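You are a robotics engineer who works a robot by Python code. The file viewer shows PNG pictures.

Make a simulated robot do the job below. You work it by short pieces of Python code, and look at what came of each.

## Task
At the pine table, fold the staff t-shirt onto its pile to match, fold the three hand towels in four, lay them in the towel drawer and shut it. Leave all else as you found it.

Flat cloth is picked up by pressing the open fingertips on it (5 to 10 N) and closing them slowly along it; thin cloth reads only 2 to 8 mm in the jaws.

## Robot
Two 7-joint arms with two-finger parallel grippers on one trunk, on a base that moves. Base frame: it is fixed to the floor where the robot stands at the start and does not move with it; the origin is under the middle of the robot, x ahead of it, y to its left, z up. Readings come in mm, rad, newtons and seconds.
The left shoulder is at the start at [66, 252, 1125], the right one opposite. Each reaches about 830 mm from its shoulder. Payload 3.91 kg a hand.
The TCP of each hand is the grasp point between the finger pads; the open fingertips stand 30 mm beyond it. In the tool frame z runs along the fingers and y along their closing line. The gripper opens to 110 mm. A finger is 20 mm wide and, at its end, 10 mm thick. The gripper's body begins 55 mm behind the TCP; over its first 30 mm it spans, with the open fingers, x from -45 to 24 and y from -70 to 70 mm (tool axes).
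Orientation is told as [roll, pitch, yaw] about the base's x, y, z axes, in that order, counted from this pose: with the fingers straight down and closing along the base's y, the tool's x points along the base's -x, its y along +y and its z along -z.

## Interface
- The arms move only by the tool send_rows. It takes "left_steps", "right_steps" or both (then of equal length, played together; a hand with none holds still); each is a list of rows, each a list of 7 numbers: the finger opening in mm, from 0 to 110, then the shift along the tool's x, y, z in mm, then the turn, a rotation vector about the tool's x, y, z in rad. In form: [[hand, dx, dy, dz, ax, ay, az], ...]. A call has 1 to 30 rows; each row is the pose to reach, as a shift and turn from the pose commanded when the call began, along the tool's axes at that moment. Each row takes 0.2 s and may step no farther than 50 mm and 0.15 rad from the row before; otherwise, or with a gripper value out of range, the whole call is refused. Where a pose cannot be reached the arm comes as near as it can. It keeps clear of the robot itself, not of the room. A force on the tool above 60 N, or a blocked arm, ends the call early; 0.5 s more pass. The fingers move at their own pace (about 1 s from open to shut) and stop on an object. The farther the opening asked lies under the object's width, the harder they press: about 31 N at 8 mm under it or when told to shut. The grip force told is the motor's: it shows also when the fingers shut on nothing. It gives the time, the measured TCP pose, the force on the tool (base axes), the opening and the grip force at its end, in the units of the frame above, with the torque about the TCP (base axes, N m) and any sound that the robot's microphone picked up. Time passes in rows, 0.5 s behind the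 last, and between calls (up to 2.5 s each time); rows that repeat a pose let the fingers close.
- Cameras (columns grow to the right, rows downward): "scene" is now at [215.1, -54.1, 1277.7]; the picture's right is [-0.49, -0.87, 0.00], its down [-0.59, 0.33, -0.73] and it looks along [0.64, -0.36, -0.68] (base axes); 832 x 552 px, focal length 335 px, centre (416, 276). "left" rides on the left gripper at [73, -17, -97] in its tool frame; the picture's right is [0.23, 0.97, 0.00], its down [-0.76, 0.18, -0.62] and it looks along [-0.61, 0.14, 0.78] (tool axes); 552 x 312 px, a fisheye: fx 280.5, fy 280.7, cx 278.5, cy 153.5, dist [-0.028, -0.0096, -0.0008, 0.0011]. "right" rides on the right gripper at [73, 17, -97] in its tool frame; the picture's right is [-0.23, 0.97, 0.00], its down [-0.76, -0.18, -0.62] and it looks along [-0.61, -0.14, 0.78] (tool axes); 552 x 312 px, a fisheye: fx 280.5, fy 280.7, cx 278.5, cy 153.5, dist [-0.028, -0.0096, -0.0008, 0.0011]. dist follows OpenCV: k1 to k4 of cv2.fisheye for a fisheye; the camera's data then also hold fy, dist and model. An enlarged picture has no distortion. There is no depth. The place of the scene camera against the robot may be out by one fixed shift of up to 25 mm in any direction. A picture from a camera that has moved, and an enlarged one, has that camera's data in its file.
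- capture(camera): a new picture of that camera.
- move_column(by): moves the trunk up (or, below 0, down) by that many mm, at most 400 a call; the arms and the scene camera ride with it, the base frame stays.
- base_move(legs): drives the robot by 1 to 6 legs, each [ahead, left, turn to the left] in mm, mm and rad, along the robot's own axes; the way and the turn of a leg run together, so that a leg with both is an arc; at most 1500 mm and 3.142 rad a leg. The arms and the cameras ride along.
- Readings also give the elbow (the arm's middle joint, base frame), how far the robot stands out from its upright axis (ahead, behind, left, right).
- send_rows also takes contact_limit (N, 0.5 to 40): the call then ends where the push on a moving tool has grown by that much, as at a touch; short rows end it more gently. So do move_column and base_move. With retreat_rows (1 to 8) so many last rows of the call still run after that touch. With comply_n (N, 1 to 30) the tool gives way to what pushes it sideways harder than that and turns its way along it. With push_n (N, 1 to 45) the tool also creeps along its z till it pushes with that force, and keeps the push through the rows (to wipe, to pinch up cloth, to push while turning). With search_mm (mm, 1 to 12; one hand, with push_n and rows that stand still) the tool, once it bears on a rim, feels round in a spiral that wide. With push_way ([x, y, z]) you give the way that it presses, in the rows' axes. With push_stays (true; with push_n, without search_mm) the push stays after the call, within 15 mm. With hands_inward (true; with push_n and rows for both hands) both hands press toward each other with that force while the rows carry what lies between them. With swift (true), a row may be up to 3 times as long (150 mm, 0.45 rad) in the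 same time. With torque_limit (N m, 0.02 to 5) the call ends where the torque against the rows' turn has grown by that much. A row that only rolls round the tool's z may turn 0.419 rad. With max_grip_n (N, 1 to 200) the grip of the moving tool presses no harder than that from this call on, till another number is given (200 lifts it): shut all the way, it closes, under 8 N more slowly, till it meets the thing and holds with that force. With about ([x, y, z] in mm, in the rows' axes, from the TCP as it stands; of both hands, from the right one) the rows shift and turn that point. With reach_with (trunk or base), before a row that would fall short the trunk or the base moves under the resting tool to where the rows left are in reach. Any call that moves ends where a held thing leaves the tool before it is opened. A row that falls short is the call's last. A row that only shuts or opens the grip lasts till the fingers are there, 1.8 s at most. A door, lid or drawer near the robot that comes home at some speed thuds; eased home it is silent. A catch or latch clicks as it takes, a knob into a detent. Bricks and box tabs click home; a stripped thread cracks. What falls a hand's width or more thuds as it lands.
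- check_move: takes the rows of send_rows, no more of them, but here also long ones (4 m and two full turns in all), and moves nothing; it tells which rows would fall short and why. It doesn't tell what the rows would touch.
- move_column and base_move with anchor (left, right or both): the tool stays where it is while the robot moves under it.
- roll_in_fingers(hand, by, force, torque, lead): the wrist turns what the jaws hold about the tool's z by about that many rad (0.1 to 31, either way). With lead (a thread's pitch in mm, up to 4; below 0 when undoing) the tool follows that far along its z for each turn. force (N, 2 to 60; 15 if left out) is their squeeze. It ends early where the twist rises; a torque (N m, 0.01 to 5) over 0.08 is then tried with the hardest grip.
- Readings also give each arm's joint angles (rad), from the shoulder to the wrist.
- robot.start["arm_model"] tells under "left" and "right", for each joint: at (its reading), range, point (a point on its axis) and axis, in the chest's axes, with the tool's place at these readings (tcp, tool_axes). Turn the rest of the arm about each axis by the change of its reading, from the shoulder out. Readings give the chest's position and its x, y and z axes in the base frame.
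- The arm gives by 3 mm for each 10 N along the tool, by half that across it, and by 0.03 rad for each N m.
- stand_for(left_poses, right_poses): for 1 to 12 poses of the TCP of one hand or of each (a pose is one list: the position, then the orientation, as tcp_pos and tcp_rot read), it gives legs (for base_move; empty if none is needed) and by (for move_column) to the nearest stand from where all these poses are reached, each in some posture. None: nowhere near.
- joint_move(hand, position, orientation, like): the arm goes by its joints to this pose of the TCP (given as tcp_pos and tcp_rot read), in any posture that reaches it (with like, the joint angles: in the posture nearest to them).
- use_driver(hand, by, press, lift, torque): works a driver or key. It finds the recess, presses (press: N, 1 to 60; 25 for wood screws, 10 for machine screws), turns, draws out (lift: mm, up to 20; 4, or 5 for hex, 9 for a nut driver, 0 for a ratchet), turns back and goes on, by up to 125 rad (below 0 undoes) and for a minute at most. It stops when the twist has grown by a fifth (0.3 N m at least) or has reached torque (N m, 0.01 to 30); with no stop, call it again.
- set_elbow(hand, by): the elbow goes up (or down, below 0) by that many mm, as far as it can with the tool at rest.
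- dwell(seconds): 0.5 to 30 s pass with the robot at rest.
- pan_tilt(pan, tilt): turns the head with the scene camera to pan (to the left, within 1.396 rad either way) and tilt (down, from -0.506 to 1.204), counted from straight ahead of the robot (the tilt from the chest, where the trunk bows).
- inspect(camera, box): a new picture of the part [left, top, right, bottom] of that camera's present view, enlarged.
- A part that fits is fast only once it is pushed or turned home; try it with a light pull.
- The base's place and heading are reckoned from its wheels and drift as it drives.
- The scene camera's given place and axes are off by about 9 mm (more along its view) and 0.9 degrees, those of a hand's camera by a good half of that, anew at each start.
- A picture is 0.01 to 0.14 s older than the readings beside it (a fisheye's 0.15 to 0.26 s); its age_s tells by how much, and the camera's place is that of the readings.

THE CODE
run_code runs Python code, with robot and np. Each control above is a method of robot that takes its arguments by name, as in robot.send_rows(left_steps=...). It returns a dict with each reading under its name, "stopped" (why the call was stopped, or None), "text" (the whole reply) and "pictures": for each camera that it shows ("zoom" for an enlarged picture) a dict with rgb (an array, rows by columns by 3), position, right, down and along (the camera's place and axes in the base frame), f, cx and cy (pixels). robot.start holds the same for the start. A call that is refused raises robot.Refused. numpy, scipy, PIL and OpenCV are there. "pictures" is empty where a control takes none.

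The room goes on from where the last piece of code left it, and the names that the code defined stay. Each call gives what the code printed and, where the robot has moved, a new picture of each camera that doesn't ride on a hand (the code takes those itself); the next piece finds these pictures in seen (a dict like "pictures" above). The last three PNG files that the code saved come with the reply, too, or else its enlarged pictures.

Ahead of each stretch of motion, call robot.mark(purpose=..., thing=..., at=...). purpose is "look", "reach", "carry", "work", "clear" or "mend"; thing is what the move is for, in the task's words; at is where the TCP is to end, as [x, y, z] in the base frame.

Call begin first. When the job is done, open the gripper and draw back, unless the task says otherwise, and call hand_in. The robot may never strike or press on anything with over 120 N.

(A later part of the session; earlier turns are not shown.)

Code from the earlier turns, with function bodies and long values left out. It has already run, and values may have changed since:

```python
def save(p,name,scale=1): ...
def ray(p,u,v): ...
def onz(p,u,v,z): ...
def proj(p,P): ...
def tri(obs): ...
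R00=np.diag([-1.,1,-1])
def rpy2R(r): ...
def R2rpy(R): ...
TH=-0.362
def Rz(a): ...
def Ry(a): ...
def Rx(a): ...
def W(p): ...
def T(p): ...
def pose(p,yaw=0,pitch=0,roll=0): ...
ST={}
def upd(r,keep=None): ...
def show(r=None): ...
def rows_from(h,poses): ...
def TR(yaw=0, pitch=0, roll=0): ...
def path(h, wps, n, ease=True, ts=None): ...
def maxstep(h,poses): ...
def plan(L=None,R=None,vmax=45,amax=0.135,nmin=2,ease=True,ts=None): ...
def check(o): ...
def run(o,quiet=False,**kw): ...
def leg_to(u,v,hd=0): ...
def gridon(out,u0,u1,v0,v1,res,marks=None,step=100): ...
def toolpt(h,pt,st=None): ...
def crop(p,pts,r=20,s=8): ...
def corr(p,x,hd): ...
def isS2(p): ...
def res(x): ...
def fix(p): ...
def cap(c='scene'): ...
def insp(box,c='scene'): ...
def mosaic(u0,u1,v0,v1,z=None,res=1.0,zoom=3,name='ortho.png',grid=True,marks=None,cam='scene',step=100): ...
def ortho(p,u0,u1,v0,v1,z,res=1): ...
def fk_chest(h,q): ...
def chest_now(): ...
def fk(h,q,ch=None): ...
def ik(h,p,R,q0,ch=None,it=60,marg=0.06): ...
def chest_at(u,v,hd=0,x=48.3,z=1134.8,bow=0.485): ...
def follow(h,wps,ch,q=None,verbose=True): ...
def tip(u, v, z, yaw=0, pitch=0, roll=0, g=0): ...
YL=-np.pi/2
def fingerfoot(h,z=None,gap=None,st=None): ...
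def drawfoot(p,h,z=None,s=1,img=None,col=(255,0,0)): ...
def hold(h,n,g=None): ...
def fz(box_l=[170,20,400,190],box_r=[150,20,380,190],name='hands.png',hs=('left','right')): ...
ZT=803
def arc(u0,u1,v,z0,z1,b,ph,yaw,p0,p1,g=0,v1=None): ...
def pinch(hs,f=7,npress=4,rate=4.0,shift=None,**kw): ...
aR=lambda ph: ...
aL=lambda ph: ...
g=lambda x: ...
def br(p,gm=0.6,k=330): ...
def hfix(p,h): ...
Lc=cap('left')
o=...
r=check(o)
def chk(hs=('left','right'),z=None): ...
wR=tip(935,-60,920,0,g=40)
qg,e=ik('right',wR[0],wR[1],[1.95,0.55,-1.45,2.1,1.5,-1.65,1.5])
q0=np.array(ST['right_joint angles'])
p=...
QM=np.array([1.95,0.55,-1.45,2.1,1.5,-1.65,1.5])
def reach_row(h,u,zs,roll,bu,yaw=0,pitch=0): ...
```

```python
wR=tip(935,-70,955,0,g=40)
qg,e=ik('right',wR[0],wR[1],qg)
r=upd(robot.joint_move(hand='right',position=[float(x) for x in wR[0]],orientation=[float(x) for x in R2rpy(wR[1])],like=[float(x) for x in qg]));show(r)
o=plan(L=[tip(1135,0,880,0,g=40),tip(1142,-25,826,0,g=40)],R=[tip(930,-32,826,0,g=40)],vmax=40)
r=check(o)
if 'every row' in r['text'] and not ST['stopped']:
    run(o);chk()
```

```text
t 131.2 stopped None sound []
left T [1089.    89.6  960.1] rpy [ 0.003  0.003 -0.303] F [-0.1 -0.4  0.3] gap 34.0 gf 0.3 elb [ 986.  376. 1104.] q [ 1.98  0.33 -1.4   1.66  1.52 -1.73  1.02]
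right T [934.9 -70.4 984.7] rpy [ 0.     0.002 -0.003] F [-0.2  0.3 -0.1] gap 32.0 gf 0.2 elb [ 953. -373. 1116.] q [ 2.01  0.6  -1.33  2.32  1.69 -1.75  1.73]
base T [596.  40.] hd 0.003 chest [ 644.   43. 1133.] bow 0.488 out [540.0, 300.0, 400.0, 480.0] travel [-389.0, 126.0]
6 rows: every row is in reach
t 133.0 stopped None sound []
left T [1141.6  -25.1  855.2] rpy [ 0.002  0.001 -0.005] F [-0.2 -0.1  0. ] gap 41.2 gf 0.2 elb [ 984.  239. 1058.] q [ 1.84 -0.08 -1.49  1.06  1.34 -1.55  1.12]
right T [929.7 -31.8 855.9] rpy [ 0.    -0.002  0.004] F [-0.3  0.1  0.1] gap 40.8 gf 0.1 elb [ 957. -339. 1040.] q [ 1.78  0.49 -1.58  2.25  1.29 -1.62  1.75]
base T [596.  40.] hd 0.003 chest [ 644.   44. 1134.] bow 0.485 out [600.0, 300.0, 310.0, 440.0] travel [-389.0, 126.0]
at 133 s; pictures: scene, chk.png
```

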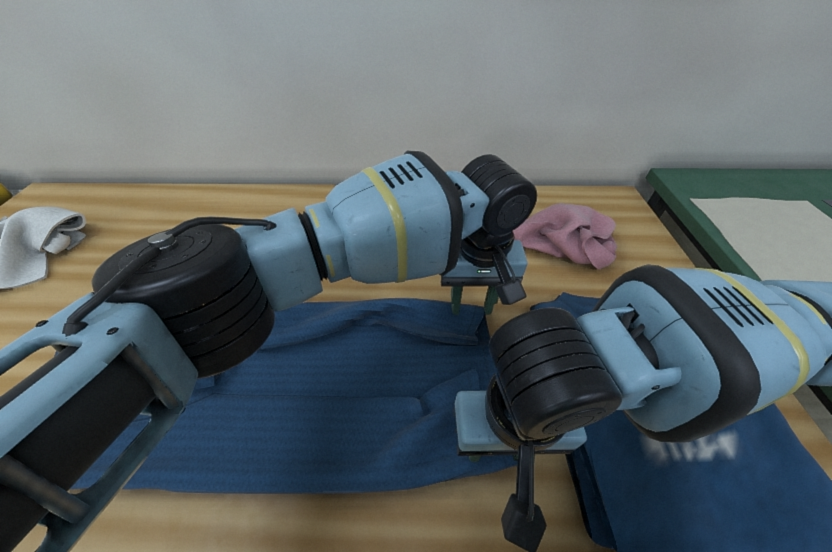

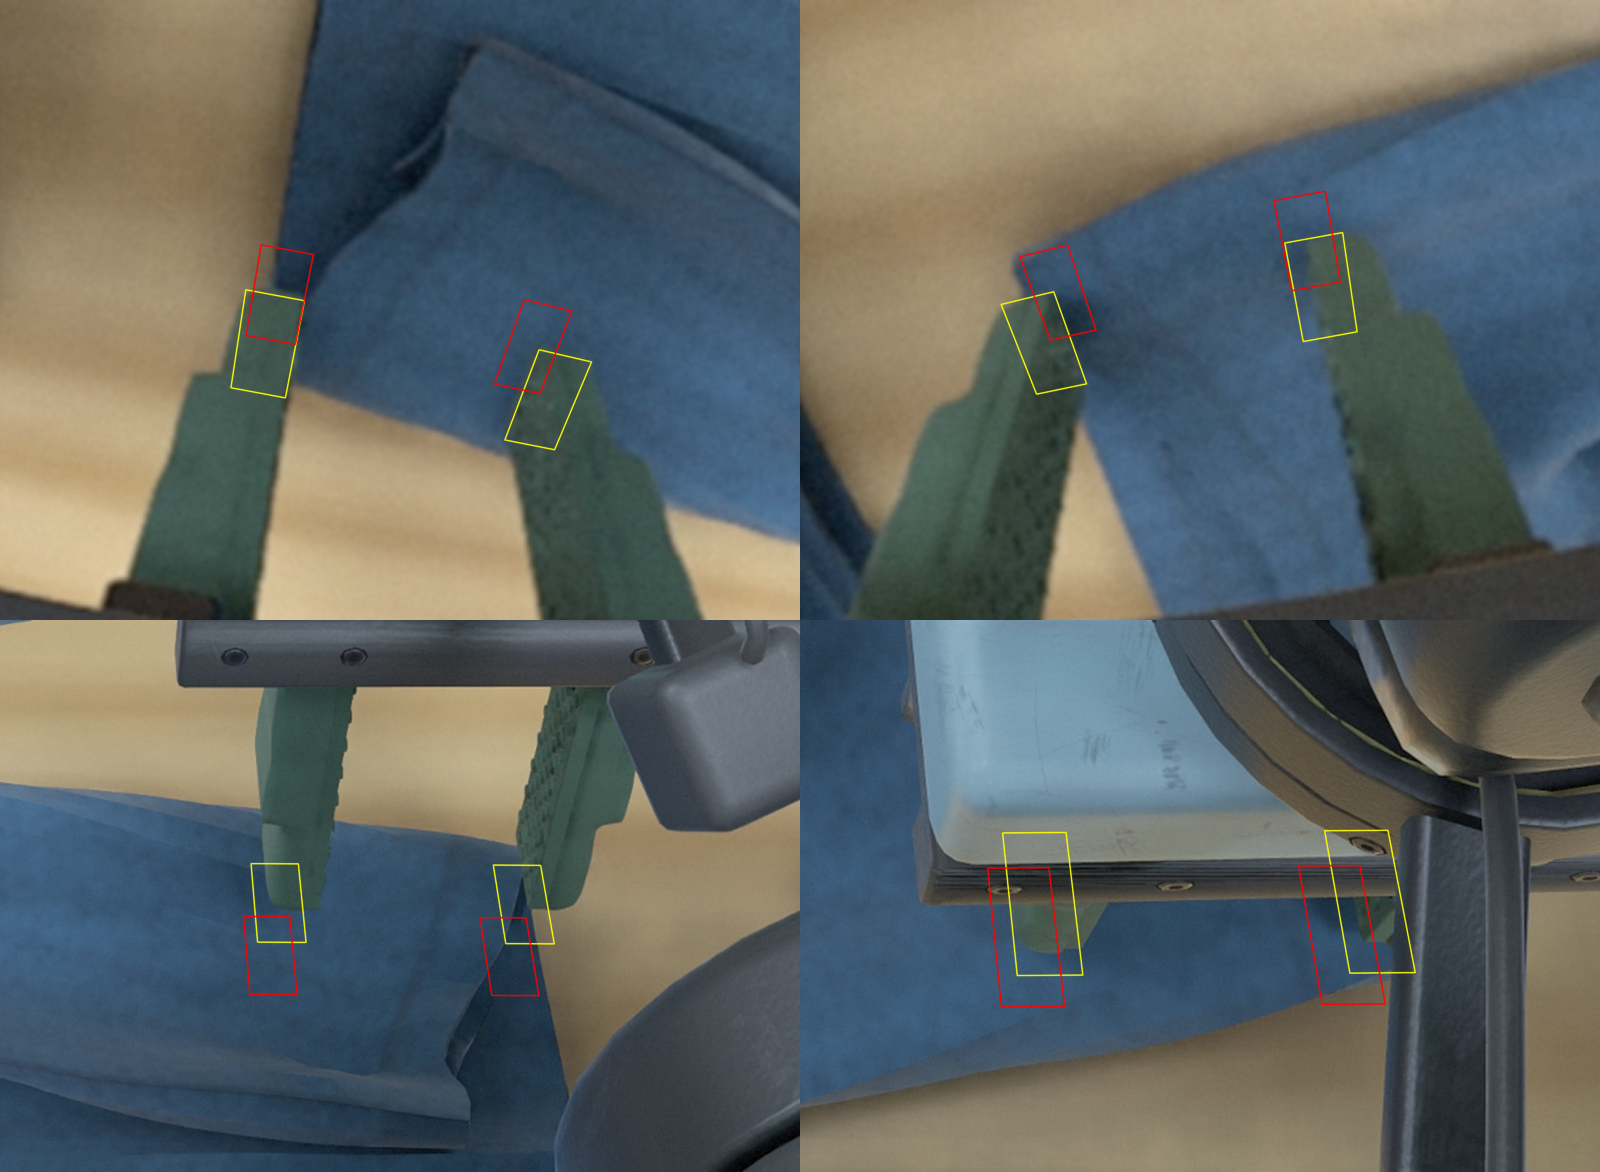

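```python
o=plan(L=[tip(1146,-18,812,0,g=40),tip(1146,-18,803,0,g=40)],R=[tip(932,-31,814,0,g=40),tip(932,-31,805,0,g=40)],vmax=9)
run(o,contact_limit=6)
r=pinch(['left','right'],f=8,shift={'left':[0,16,0],'right':[0,16,0]})
def fz(box_l=[170,20,400,190],box_r=[150,20,380,190],name='hands.png',hs=('left','right')):
    save(np.hstack([br(insp(box_l if h=='left' else box_r,h),0.75,290) for h in hs]),name)
fz()
```

```text
t 134.9 stopped None sound []
left T [1145.9  -17.7  833.2] rpy [ 0.004  0.002 -0.003] F [-0.4  0.2  1.3] gap 40.0 gf 0.0 elb [ 982.  241. 1047.] q [ 1.81 -0.07 -1.5   1.03  1.32 -1.52  1.1 ]
right T [932.  -30.4 835.9] rpy [ 0.    -0.004  0.002] F [-0.3  0.4  1.2] gap 37.6 gf 0.1 elb [ 954. -338. 1029.] q [ 1.74  0.49 -1.61  2.22  1.24 -1.59  1.73]
base T [596.  40.] hd 0.003 chest [ 644.   43. 1134.] bow 0.485 out [600.0, 300.0, 310.0, 440.0] travel [-389.0, 126.0]
t 138.2 stopped None sound []
left T [1145.3   -3.4  831.5] rpy [-0.007 -0.003 -0.003] F [-0.1 -2.1  7.9] gap 5.2 gf 5.6 elb [ 984.  260. 1043.] q [ 1.8  -0.02 -1.5   1.1   1.31 -1.52  1.11]
right T [932.  -15.8 834.4] rpy [ 0.002 -0.005  0.004] F [-0.3 -1.9  7.3] gap 2.4 gf 31.1 elb [ 959. -324. 1025.] q [ 1.74  0.44 -1.61  2.19  1.23 -1.6   1.74]
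base T [596.  40.] hd 0.003 chest [ 643.   43. 1134.] bow 0.485 out [600.0, 300.0, 310.0, 420.0] travel [-389.0, 126.0]
at 139 s; pictures: scene, hands.png
```

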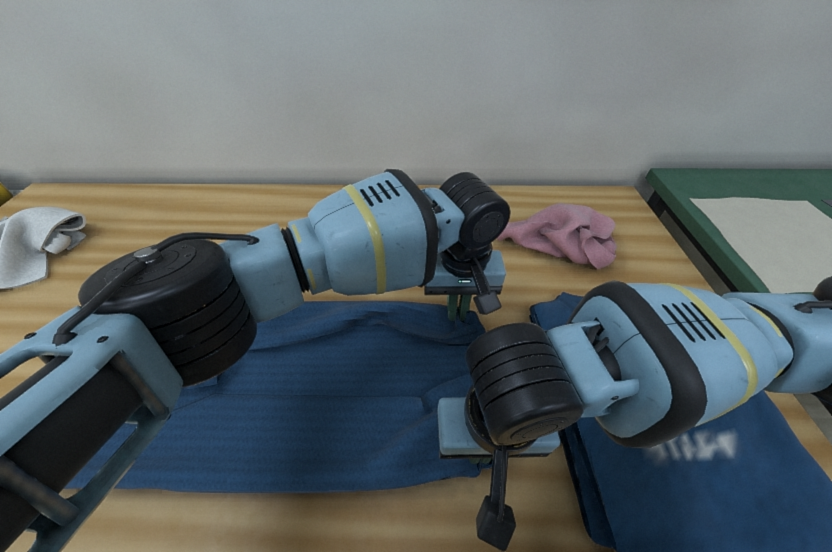

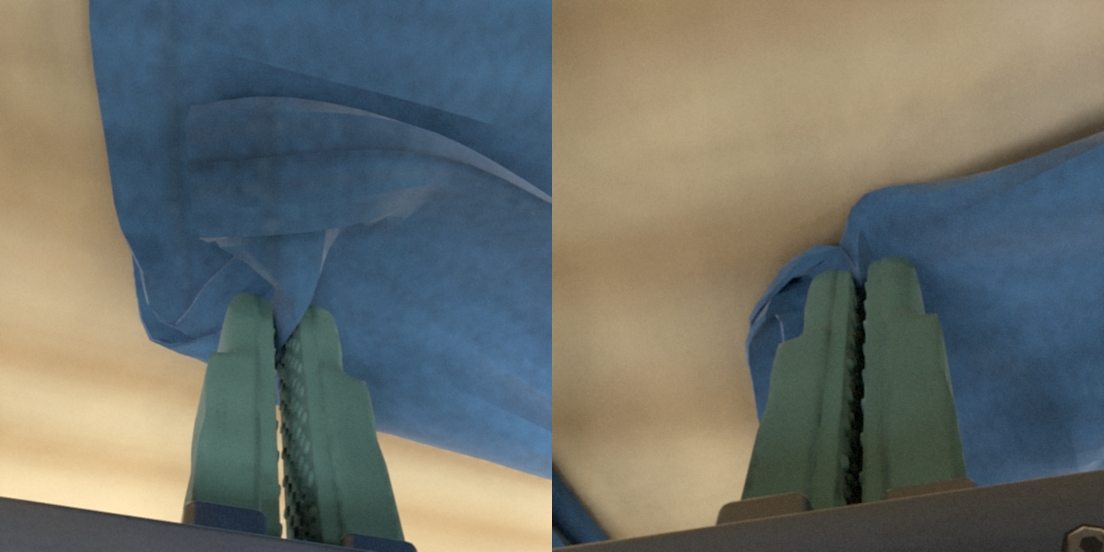

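```python
o=plan(L=[tip(1146,10,830,0,0,-0.03,g=0),tip(1147,70,905,0,0,-0.1,g=0),tip(1148,165,975,0,0,-0.15,g=0)],R=[tip(931,-2,832,0,0,-0.03,g=0),tip(930,58,905,0,0,-0.1,g=0),tip(929,153,975,0,0,-0.15,g=0)],vmax=28)
r=check(o)
if 'every row' in r['text']:
    robot.mark(purpose='work',thing='staff t-shirt',at=list(W([1148,570,850])))
    run(o)
    save(np.hstack([br(cap('left'),0.75,290),br(cap('right'),0.75,290)]),'hands.png',1.5)
```

```text
12 rows: every row is in reach
t 141.8 stopped None sound []
left T [1149.   169.7 1001.6] rpy [-0.136  0.002  0.002] F [-0.2  0.2 -0.3] gap 4.4 gf 3.6 elb [ 967.  431. 1109.] q [ 1.98  0.5  -1.25  1.54  1.56 -1.73  1.03]
right T [ 929.8  158.7 1000.6] rpy [-0.145  0.003 -0.003] F [-0.2  0.2 -0.3] gap 2.4 gf 31.1 elb [ 977. -119. 1187.] q [ 2.25 -0.18 -1.54  1.63  1.8  -1.7   1.82]
base T [596.  40.] hd 0.003 chest [ 644.   43. 1134.] bow 0.486 out [600.0, 300.0, 460.0, 320.0] travel [-389.0, 126.0]
at 143 s; pictures: scene, hands.png
```

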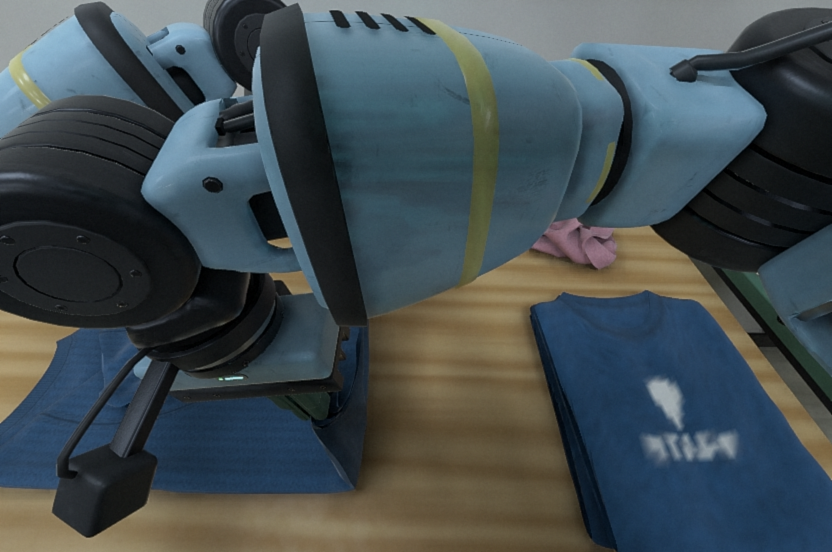

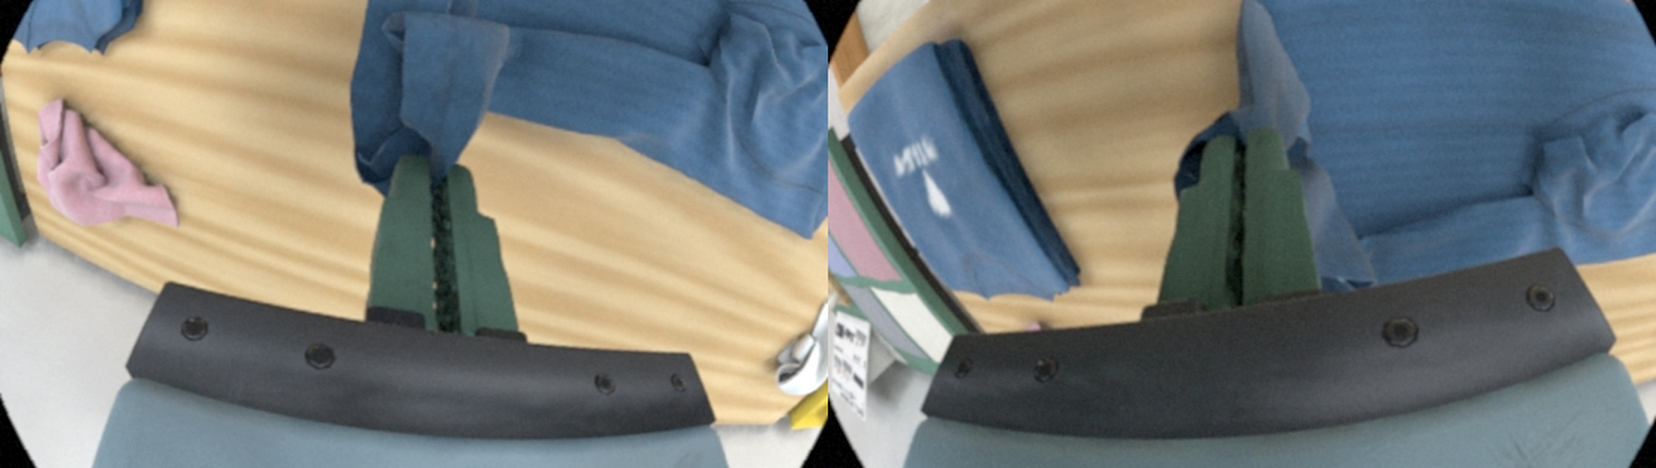

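```python
r=upd(robot.base_move(legs=[leg_to(596,280)],anchor='both'));show(r)
o=plan(L=[tip(1149,230,1020,0,0,-0.17,g=0),tip(1150,305,1030,0,0,-0.2,g=0),tip(1151,400,990,0,0,-0.22,g=0)],R=[tip(928,222,1020,0,0,-0.17,g=0),tip(927,300,1030,0,0,-0.2,g=0),tip(926,397,990,0,0,-0.22,g=0)],vmax=30)
r=check(o)
if 'every row' in r['text'] and not ST['stopped']:
    r=run(o)
    if not r['stopped']:
        r=upd(robot.base_move(legs=[leg_to(596,535)],anchor='both'));show(r)
    save(np.hstack([br(cap('left'),0.75,290),br(cap('right'),0.75,290)]),'hands.png',1.5)
```

```text
t 147.9 stopped None sound []
left T [1147.4  172.9 1001.7] rpy [-0.145  0.005  0.001] F [-0.1  0.2  0.1] gap 4.4 gf 3.3 elb [ 986.  455. 1129.] q [ 2.04 -0.16 -1.3   0.96  1.47 -1.66  1.11]
right T [ 929.   162.2 1000.7] rpy [-0.154  0.002 -0.005] F [-0.3  0.3 -0.2] gap 2.4 gf 30.9 elb [ 953. -117. 1179.] q [ 2.23  0.55 -1.52  2.3   1.81 -1.73  1.75]
base T [594. 291.] hd -0.004 chest [ 643.  286. 1135.] bow 0.485 out [600.0, 300.0, 320.0, 460.0] travel [-389.0, 125.0]
12 rows: every row is in reach
t 151.8 stopped None sound []
left T [1150.6  406.3 1019.3] rpy [-0.221  0.002 -0.   ] F [ 0.2 -0.2  0. ] gap 4.4 gf 3.6 elb [ 966.  672. 1099.] q [ 1.92  0.5  -1.14  1.53  1.56 -1.75  1.02]
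right T [ 925.8  403.3 1019.3] rpy [-0.221  0.002  0.001] F [ 0.4 -0.3  0. ] gap 2.4 gf 31.1 elb [ 974.  144. 1151.] q [ 2.12 -0.26 -1.38  1.56  1.69 -1.96  1.84]
base T [594. 291.] hd -0.004 chest [ 643.  285. 1136.] bow 0.484 out [610.0, 300.0, 460.0, 320.0] travel [-389.0, 125.0]
t 157.6 stopped None sound []
left T [1150.6  403.  1019.4] rpy [-0.22  -0.002 -0.01 ] F [-0.2  0.2  0.1] gap 4.4 gf 3.0 elb [ 987.  694. 1131.] q [ 2.04 -0.17 -1.23  0.95  1.46 -1.64  1.1 ]
right T [ 925.9  401.1 1019.8] rpy [-0.218 -0.002 -0.008] F [ 0.2  0.5 -0.1] gap 2.4 gf 31.1 elb [ 968.  145. 1130.] q [ 2.04  0.48 -1.27  2.28  1.81 -2.01  1.84]
base T [597. 526.] hd -0.007 chest [ 645.  529. 1136.] bow 0.484 out [600.0, 300.0, 320.0, 450.0] travel [-390.0, 124.0]
at 159 s; pictures: scene, hands.png
```

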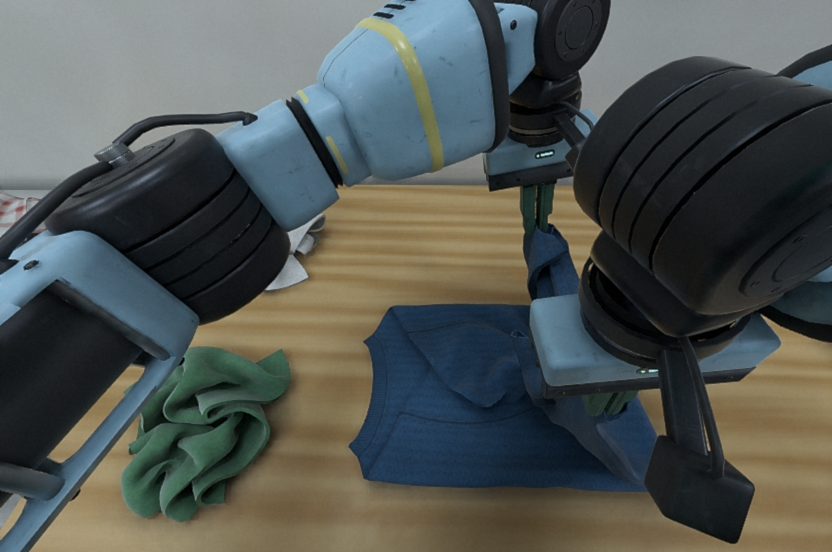

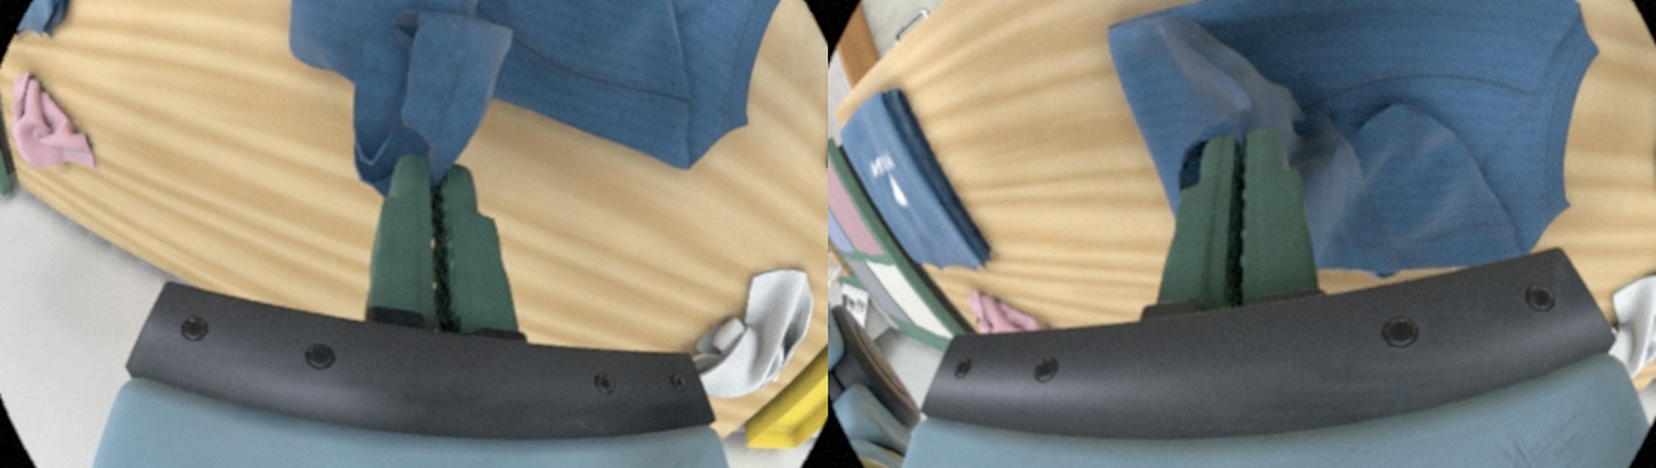

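```python
M=mosaic(830,1280,150,800,z=808,res=1,zoom=1,step=50,name='pre.png')
o=plan(L=[tip(1152,490,925,0,0,-0.32,g=0),tip(1153,545,860,0,0,-0.45,g=0),tip(1153,565,824,0,0,-0.5,g=0)],R=[tip(925,490,925,0,0,-0.32,g=0),tip(924,545,860,0,0,-0.45,g=0),tip(924,565,826,0,0,-0.5,g=0)],vmax=26)
r=check(o)
if 'every row' in r['text']:
    run(o)
    M=mosaic(830,1280,150,800,z=815,res=0.6,zoom=2,step=50,name=None)
    save(gridon(br(M),830,1280,150,800,0.6,step=50),'ortho.png')
    save(np.hstack([br(cap('left'),0.75,290),br(cap('right'),0.75,290)]),'hands.png',1.5)
```

```text
13 rows: every row is in reach
t 162.2 stopped None sound []
left T [1152.4  578.6  849.7] rpy [-0.496  0.002 -0.001] F [-0.5 -0.2  0.6] gap 4.4 gf 4.0 elb [946. 897. 991.] q [ 1.57  0.45 -1.17  1.48  1.42 -1.3   0.9 ]
right T [924.  578.5 852.3] rpy [-0.497  0.    -0.001] F [ 0.7 -0.5  0.1] gap 2.4 gf 31.1 elb [ 978.  382. 1118.] q [ 2.06 -0.24 -1.9   1.62  1.7  -1.72  1.85]
base T [597. 526.] hd -0.007 chest [ 645.  529. 1136.] bow 0.483 out [610.0, 300.0, 450.0, 320.0] travel [-390.0, 124.0]
at 163 s; pictures: scene, pre.png, ortho.png, hands.png
```

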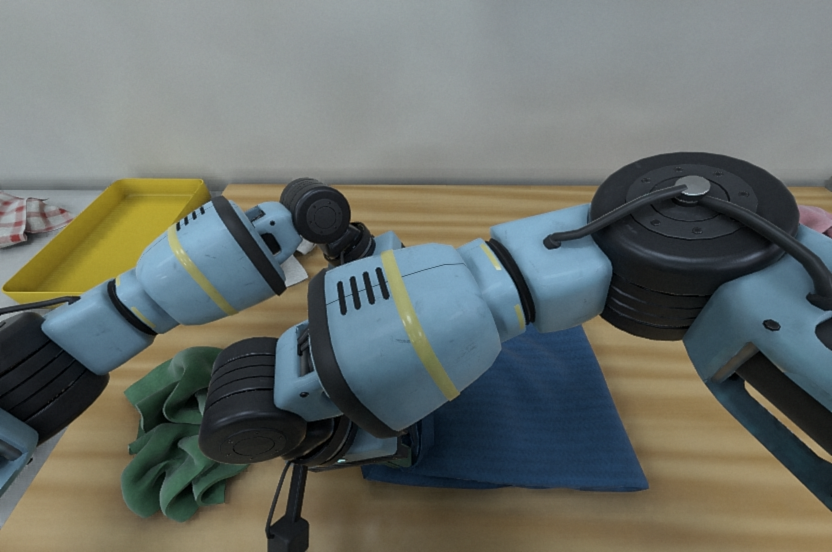

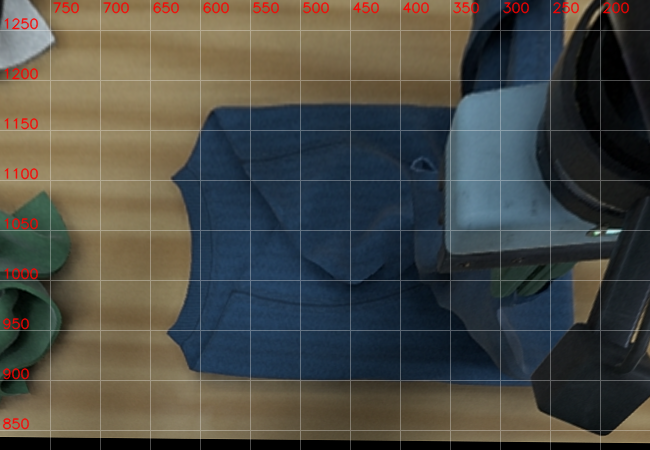

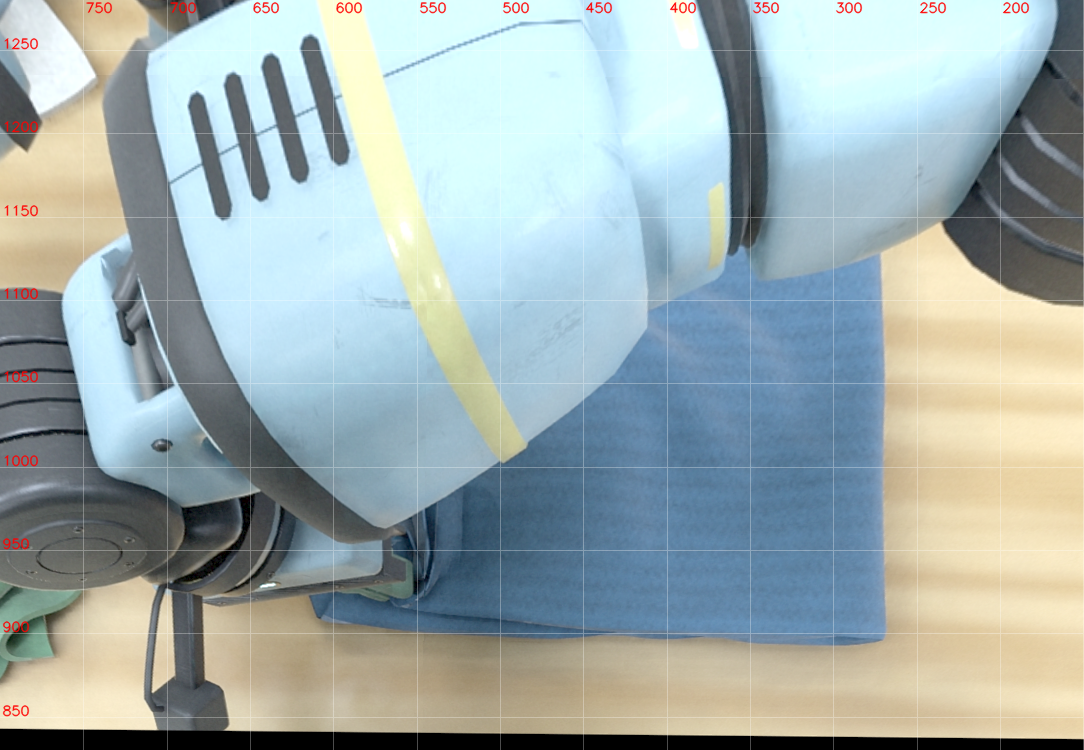

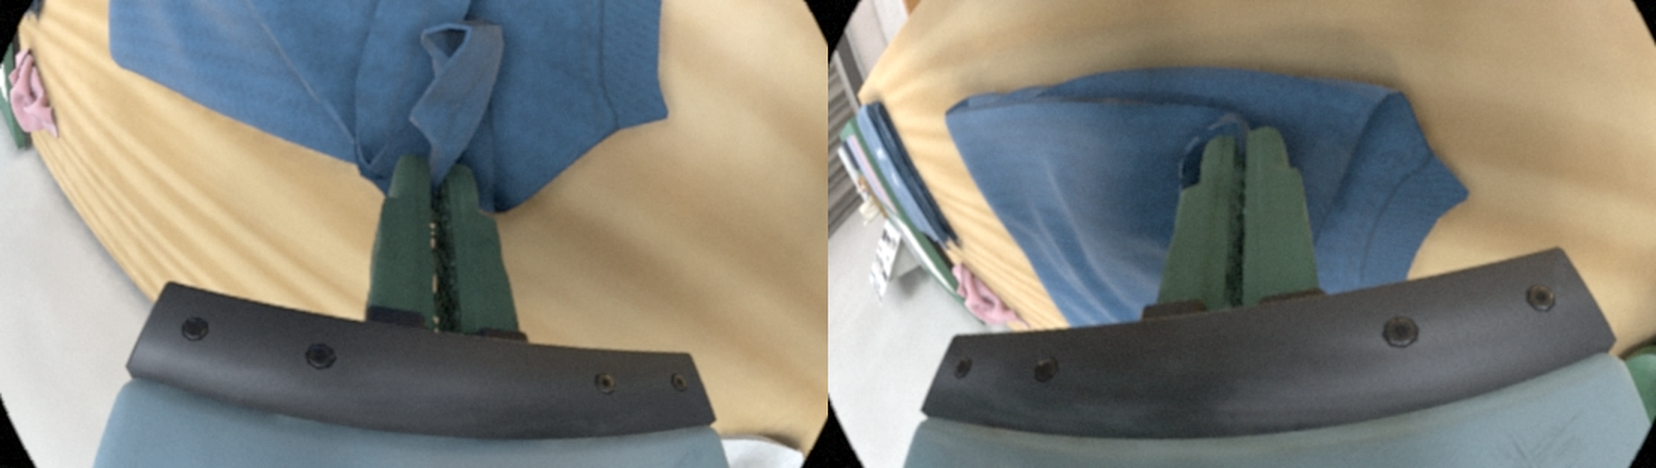

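```python
o=plan(L=[tip(1153,586,823,0,0,-0.55,g=0)],R=[tip(922,586,825,0,0,-0.55,g=0)],vmax=9)
for h in o: o[h]+=[(o[h][-1][0],o[h][-1][1],g) for g in(20,42)]
r=check(o)
run(o,quiet=True)
robot.mark(purpose='clear',thing='staff t-shirt',at=list(W([1153,560,950])))
o=plan(L=[tip(1153,602,850,0,0,-0.45,g=42),tip(1160,595,900,0,0,-0.2,g=42),tip(1170,540,925,0,0,0,g=42)],R=[tip(922,602,852,0,0,-0.45,g=42),tip(922,585,905,0,0,-0.2,g=42),tip(915,440,925,0,0,0,g=42)],vmax=36,ts=[1,2,4])
r=check(o)
if 'every row' in r['text']:
    run(o)
    save(np.hstack([br(cap('left'),0.75,290),br(cap('right'),0.75,290)]),'hands.png',1.5)
```

```text
6 rows: every row is in reach
10 rows: every row is in reach
t 168.9 stopped None sound []
left T [1169.5  539.6  954.9] rpy [-0.002  0.     0.002] F [ 0.1 -0.1  0.2] gap 41.6 gf 0.1 elb [ 996.  791. 1095.] q [ 1.94  0.12 -1.32  1.22  1.38 -1.75  1.07]
right T [914.7 439.1 955.1] rpy [ 0.002  0.002 -0.001] F [-0.6 -0.   0.3] gap 42.4 gf 0.0 elb [ 962.  133. 1149.] q [ 2.13  0.52 -1.57  2.35  1.65 -1.55  1.82]
base T [596. 526.] hd -0.007 chest [ 645.  529. 1135.] bow 0.485 out [620.0, 300.0, 340.0, 450.0] travel [-390.0, 124.0]
at 169 s; pictures: scene, hands.png
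```

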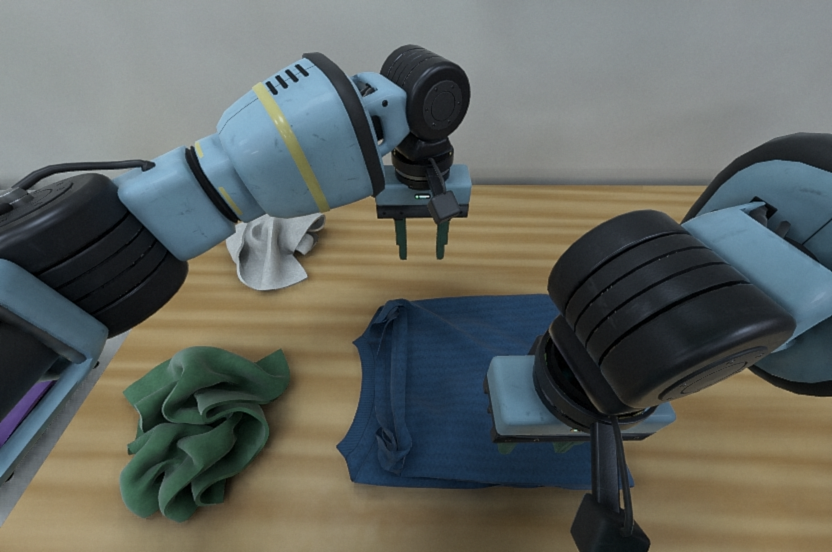

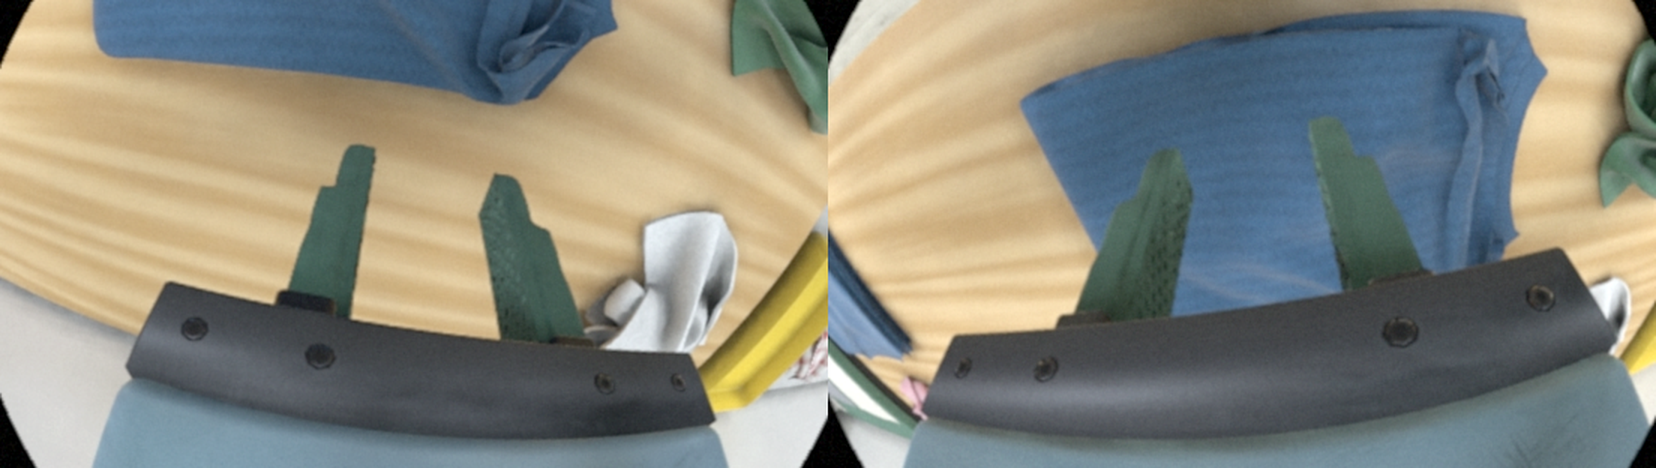

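```python
Lc=hfix(cap('left'),'left');Rc=hfix(cap('right'),'right')
M=mosaic(830,1280,200,700,z=812,res=0.7,zoom=2,step=50,name=None)
ims=[gridon(br(x,0.75,290),830,1280,200,700,0.7,step=50) for x in (M['rgb'],ortho(Lc,830,1280,200,700,812,0.7),ortho(Rc,830,1280,200,700,812,0.7))]
save(np.hstack(ims),'ortho.png',0.85)
def pair(uc,vc,z,phi,tau,hw=122,g=0,yl=0,yr=0):
    # left hand at +u end when phi=0; tau>0: fingers point to the print side (-v at phi=0)
    Q=Rz(phi)@Rx(-tau);out=[]
    for s,y in((1,yl),(-1,yr)):
        R=Rz(TH)@Q@Rz(y)@R00
        out.append((W(np.array([uc,vc,z])+Rz(phi)@np.array([s*hw,0,0]))-R[:,2]*30,R,g))
    return out
def dens(keys,n=4):
    keys=np.array(keys,float);out=[]
    for a,b in zip(keys[:-1],keys[1:]): out+=[a+(b-a)*s for s in np.arange(1,n+1)/n]
    return out
def test_pair(keys,ch,**kw):
    ws=[pair(*k,**kw) for k in [keys[0]]+dens(keys,3)]
    return follow('left',[w[0] for w in ws],ch,QM,False),follow('right',[w[1] for w in ws],ch,QM,False)
for bu,bv in((560,260),(560,200)):
  for keys in ([(1035,300,805,0,0),(1035,300,960,0,0),(1035,300,1080,0.0,0),(1035,300,1180,0.0,0)],
             [(1035,300,805,0,0),(1035,300,950,0.1,0),(1050,290,1070,0.7,0.35),(1090,270,1170,1.3,0.8),(1120,260,1215,1.571,0.95)]):
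    print(bu,bv,test_pair(keys,chest_at(bu,bv)))
print(test_pair([(1120,0,1215,1.571,0.95),(1190,0,1200,1.571,0.95),(1010,0,1020,1.571,0.7),(850,0,850,1.571,0.5)],chest_at(450,0)))
```

```text
560 260 ([0, 0, 0, 0, 0, 0, 0, 0, 0, 0], [0, 0, 0, 0, 0, 0, 0, 0, 0, 0])
560 260 ([0, 0, 0, 0, 0, 0, 0, 0, 0, 0, 0, 0, 0], [0, 0, 0, 0, 0, 0, 0, 0, 0, 0, 0, 0, 0])
560 200 ([0, 0, 0, 0, 0, 0, 0, 0, 0, 0], [0, 0, 0, 0, 0, 0, 0, 0, 0, 0])
560 200 ([0, 0, 0, 0, 0, 0, 0, 0, 0, 0, 0, 0, 0], [0, 0, 0, 0, 0, 0, 0, 0, 0, 0, 0, 0, 0])
([0, 0, 0, 0, 0, 0, 0, 0, 1, 7], [0, 0, 0, 0, 0, 0, 0, 0, 0, 0])
at 169 s; pictures: ortho.png
```

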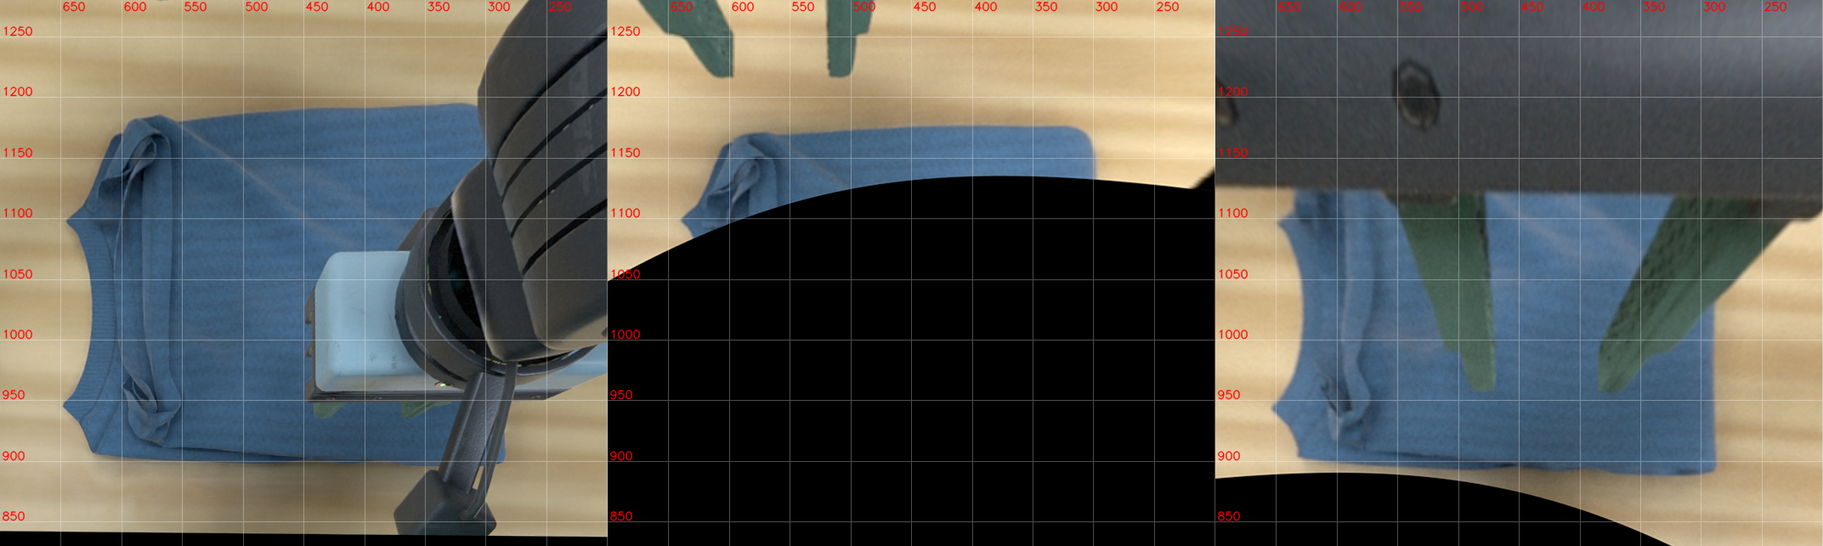

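```python
robot.mark(purpose='reach',thing='staff t-shirt',at=list(W([1160,302,850])))
r=upd(robot.base_move(legs=[leg_to(555,265)]));show(r)
o=plan(L=[tip(1160,302,835,0,g=44)],R=[tip(895,270,880,0,g=44),tip(906,302,835,0,g=44)],vmax=40)
r=check(o)
if 'every row' in r['text'] and not ST['stopped']:
    run(o);chk(z=808)
```

```text
t 171.9 stopped None sound []
left T [1127.8  279.4  955.5] rpy [-0.002  0.     0.006] F [-0.1 -0.1  0.2] gap 41.6 gf 0.1 elb [ 954.  529. 1095.] q [ 1.94  0.12 -1.32  1.22  1.38 -1.75  1.07]
right T [873.5 178.4 954.9] rpy [-0.002  0.002  0.001] F [-0.2  0.3  0.3] gap 42.4 gf 0.1 elb [ 922. -127. 1149.] q [ 2.13  0.52 -1.57  2.35  1.65 -1.55  1.82]
base T [555. 268.] hd -0.008 chest [ 603.  267. 1135.] bow 0.485 out [620.0, 300.0, 340.0, 450.0] travel [-389.0, 125.0]
5 rows: every row is in reach
t 173.4 stopped None sound []
left T [1159.7  301.1  864.7] rpy [0.    0.002 0.002] F [0.  0.  0.4] gap 44.4 gf 0.2 elb [ 948.  526. 1053.] q [ 1.82  0.11 -1.36  1.05  1.28 -1.61  0.91]
right T [905.8 301.6 864.6] rpy [-0.005  0.004  0.001] F [-0.5  0.2  0.2] gap 42.4 gf 0.0 elb [ 9.530e+02 -1.000e+00  1.095e+03] q [ 1.98  0.13 -1.72  1.94  1.44 -1.46  1.82]
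base T [555. 268.] hd -0.008 chest [ 604.  266. 1134.] bow 0.485 out [660.0, 300.0, 340.0, 330.0] travel [-389.0, 125.0]
at 174 s; pictures: scene, chk.png
```

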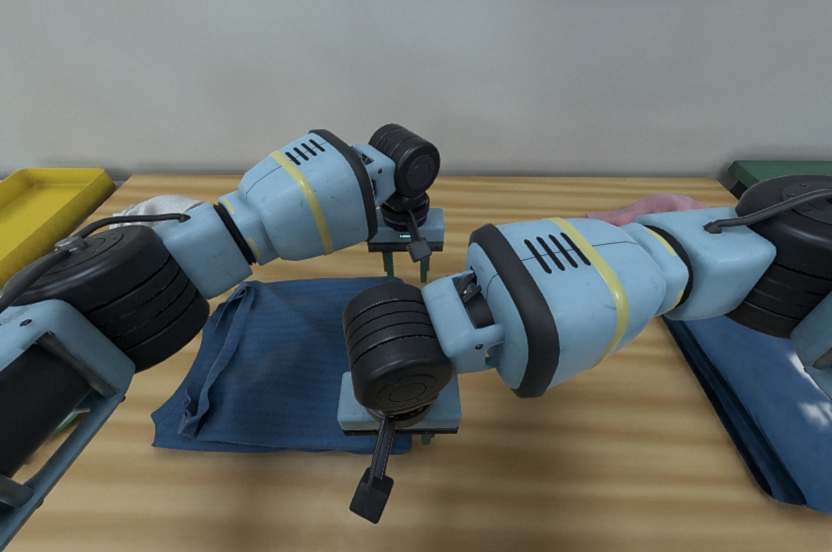

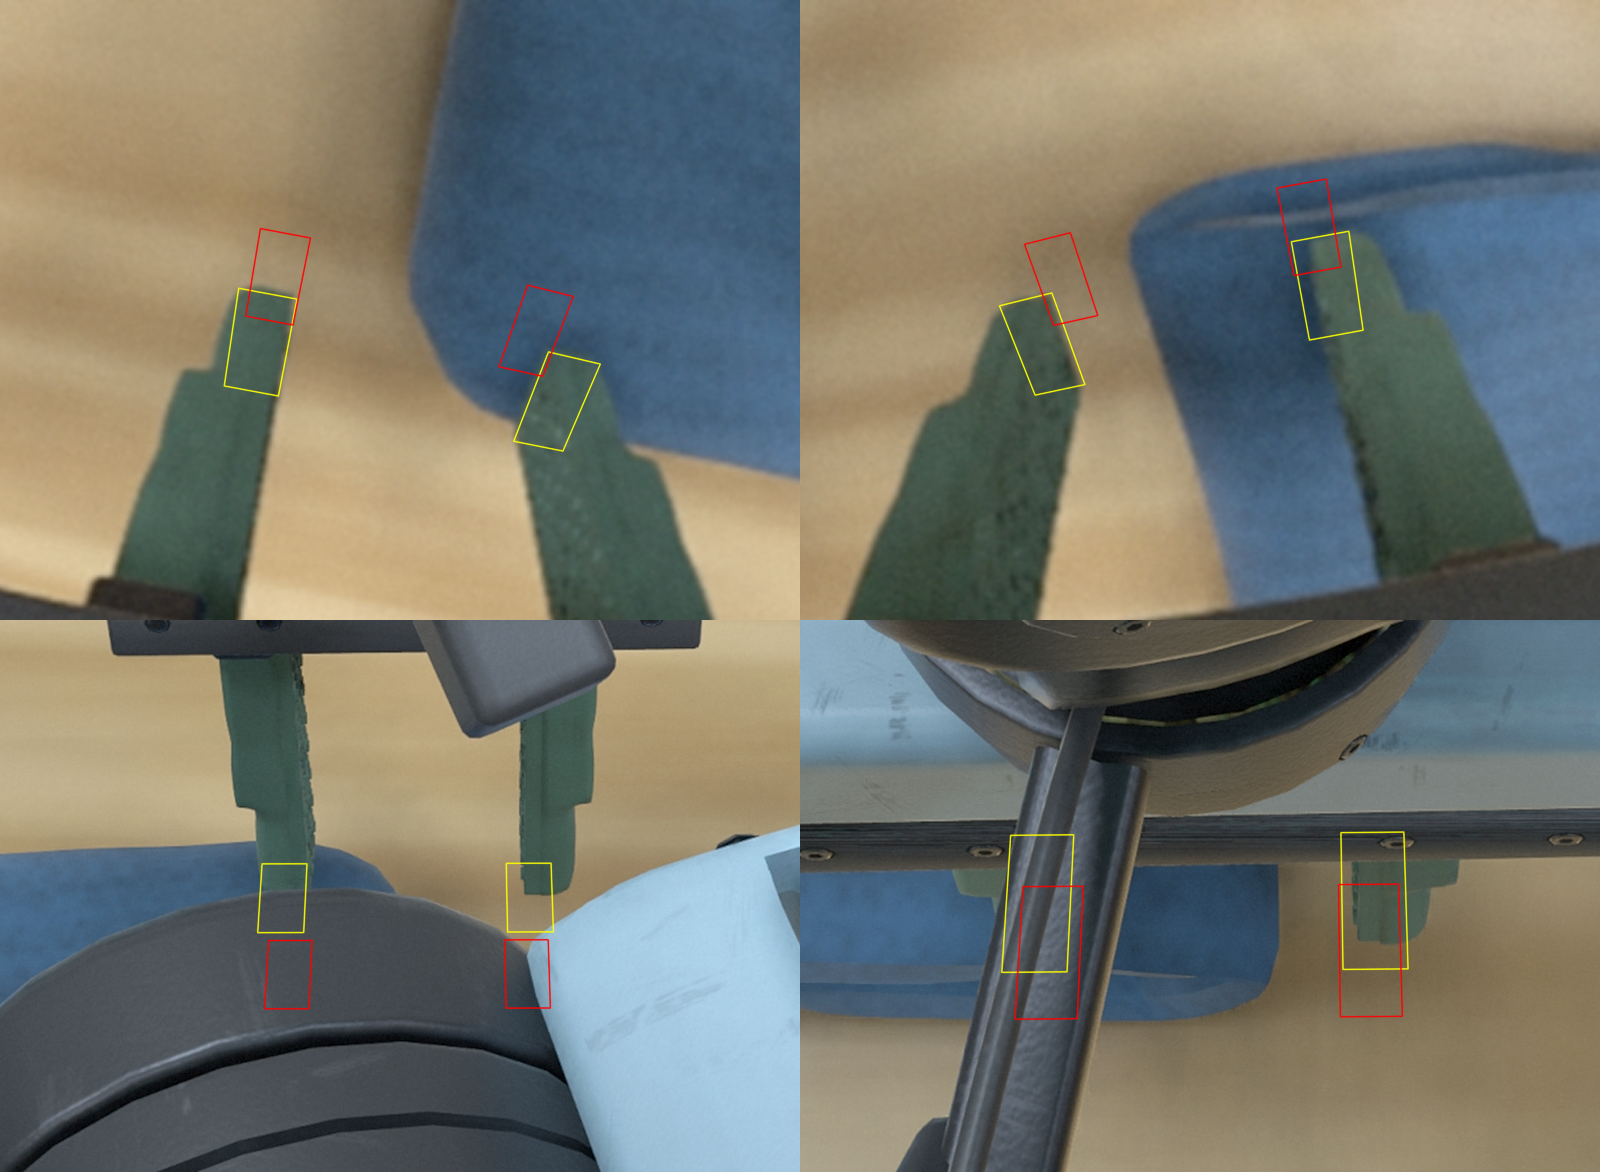

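```python
def pairplan(keys,vmax=30,pre=None,**kw):
    ws=[pair(*k,**kw) for k in keys]
    return plan(L=[w[0] for w in ws],R=[w[1] for w in ws],vmax=vmax)
for keys in ([(1034,332,805,0,0),(1034,332,950,0.0,0),(1045,330,1070,0.35,0.15),(1085,300,1170,1.05,0.6),(1130,265,1215,1.571,0.9)],
             [(1034,332,805,0,0),(1034,332,950,0.1,0),(1050,320,1070,0.7,0.35),(1090,290,1170,1.3,0.75),(1130,265,1215,1.571,0.9)],
             [(1034,332,805,0,0),(1034,332,950,0.0,0),(1034,332,1070,0.0,0.0),(1034,332,1170,0.0,0.0)]):
    check(pairplan(keys,g=44))
```

```text
36 rows: every row is in reach
35 rows: every row is in reach
23 rows: every row is in reach
at 174 s; pictures: scene
```

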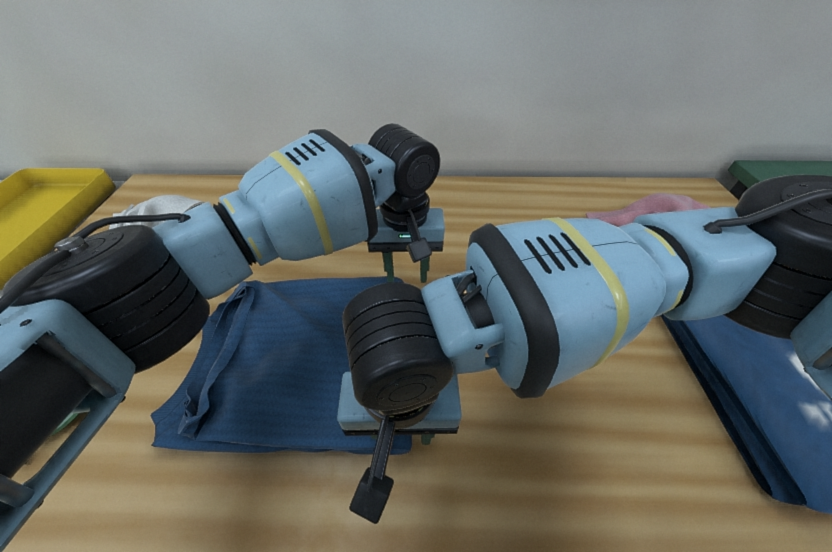

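```python
o=plan(L=[tip(1155,318,820,0,g=44),tip(1155,318,803,0,g=44)],R=[tip(912,309,822,0,g=44),tip(912,309,806,0,g=44)],vmax=12)
run(o,contact_limit=6)
r=pinch(['left','right'],f=7,shift={'left':[0,17,0],'right':[0,17,0]},max_grip_n=30)
fz()
```

```text
t 176.9 stopped stopped in row 4 (right hand): the force on the tool changed by as much as was asked; the commanded pose now lies on the row's line, as far along as the tool got sound []
left T [1154.5  317.2  836.6] rpy [0.002 0.002 0.002] F [0.1 0.4 2.2] gap 44.8 gf 0.1 elb [ 944.  542. 1040.] q [ 1.78  0.16 -1.4   1.09  1.27 -1.56  0.91]
right T [911.2 308.3 839.8] rpy [ 0.004  0.    -0.001] F [-0.5 -0.6  3.7] gap 44.8 gf 0.0 elb [ 951.    6. 1079.] q [ 1.93  0.11 -1.75  1.89  1.39 -1.43  1.8 ]
base T [555. 268.] hd -0.008 chest [ 603.  266. 1135.] bow 0.484 out [650.0, 300.0, 350.0, 320.0] travel [-390.0, 125.0]
t 180.3 stopped None sound []
left T [1154.6  332.8  834.9] rpy [-0.006  0.    -0.005] F [-0.4 -2.   7.3] gap 7.2 gf 28.3 elb [ 942.  557. 1037.] q [ 1.77  0.21 -1.39  1.13  1.27 -1.55  0.9 ]
right T [912.2 324.9 839.4] rpy [ 0.002 -0.002  0.001] F [-0.1 -1.9  6.1] gap 7.6 gf 15.1 elb [ 951.   22. 1076.] q [ 1.92  0.06 -1.74  1.83  1.4  -1.43  1.79]
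base T [555. 268.] hd -0.008 chest [ 602.  266. 1135.] bow 0.484 out [650.0, 300.0, 360.0, 320.0] travel [-390.0, 125.0]
at 182 s; pictures: scene, hands.png
```

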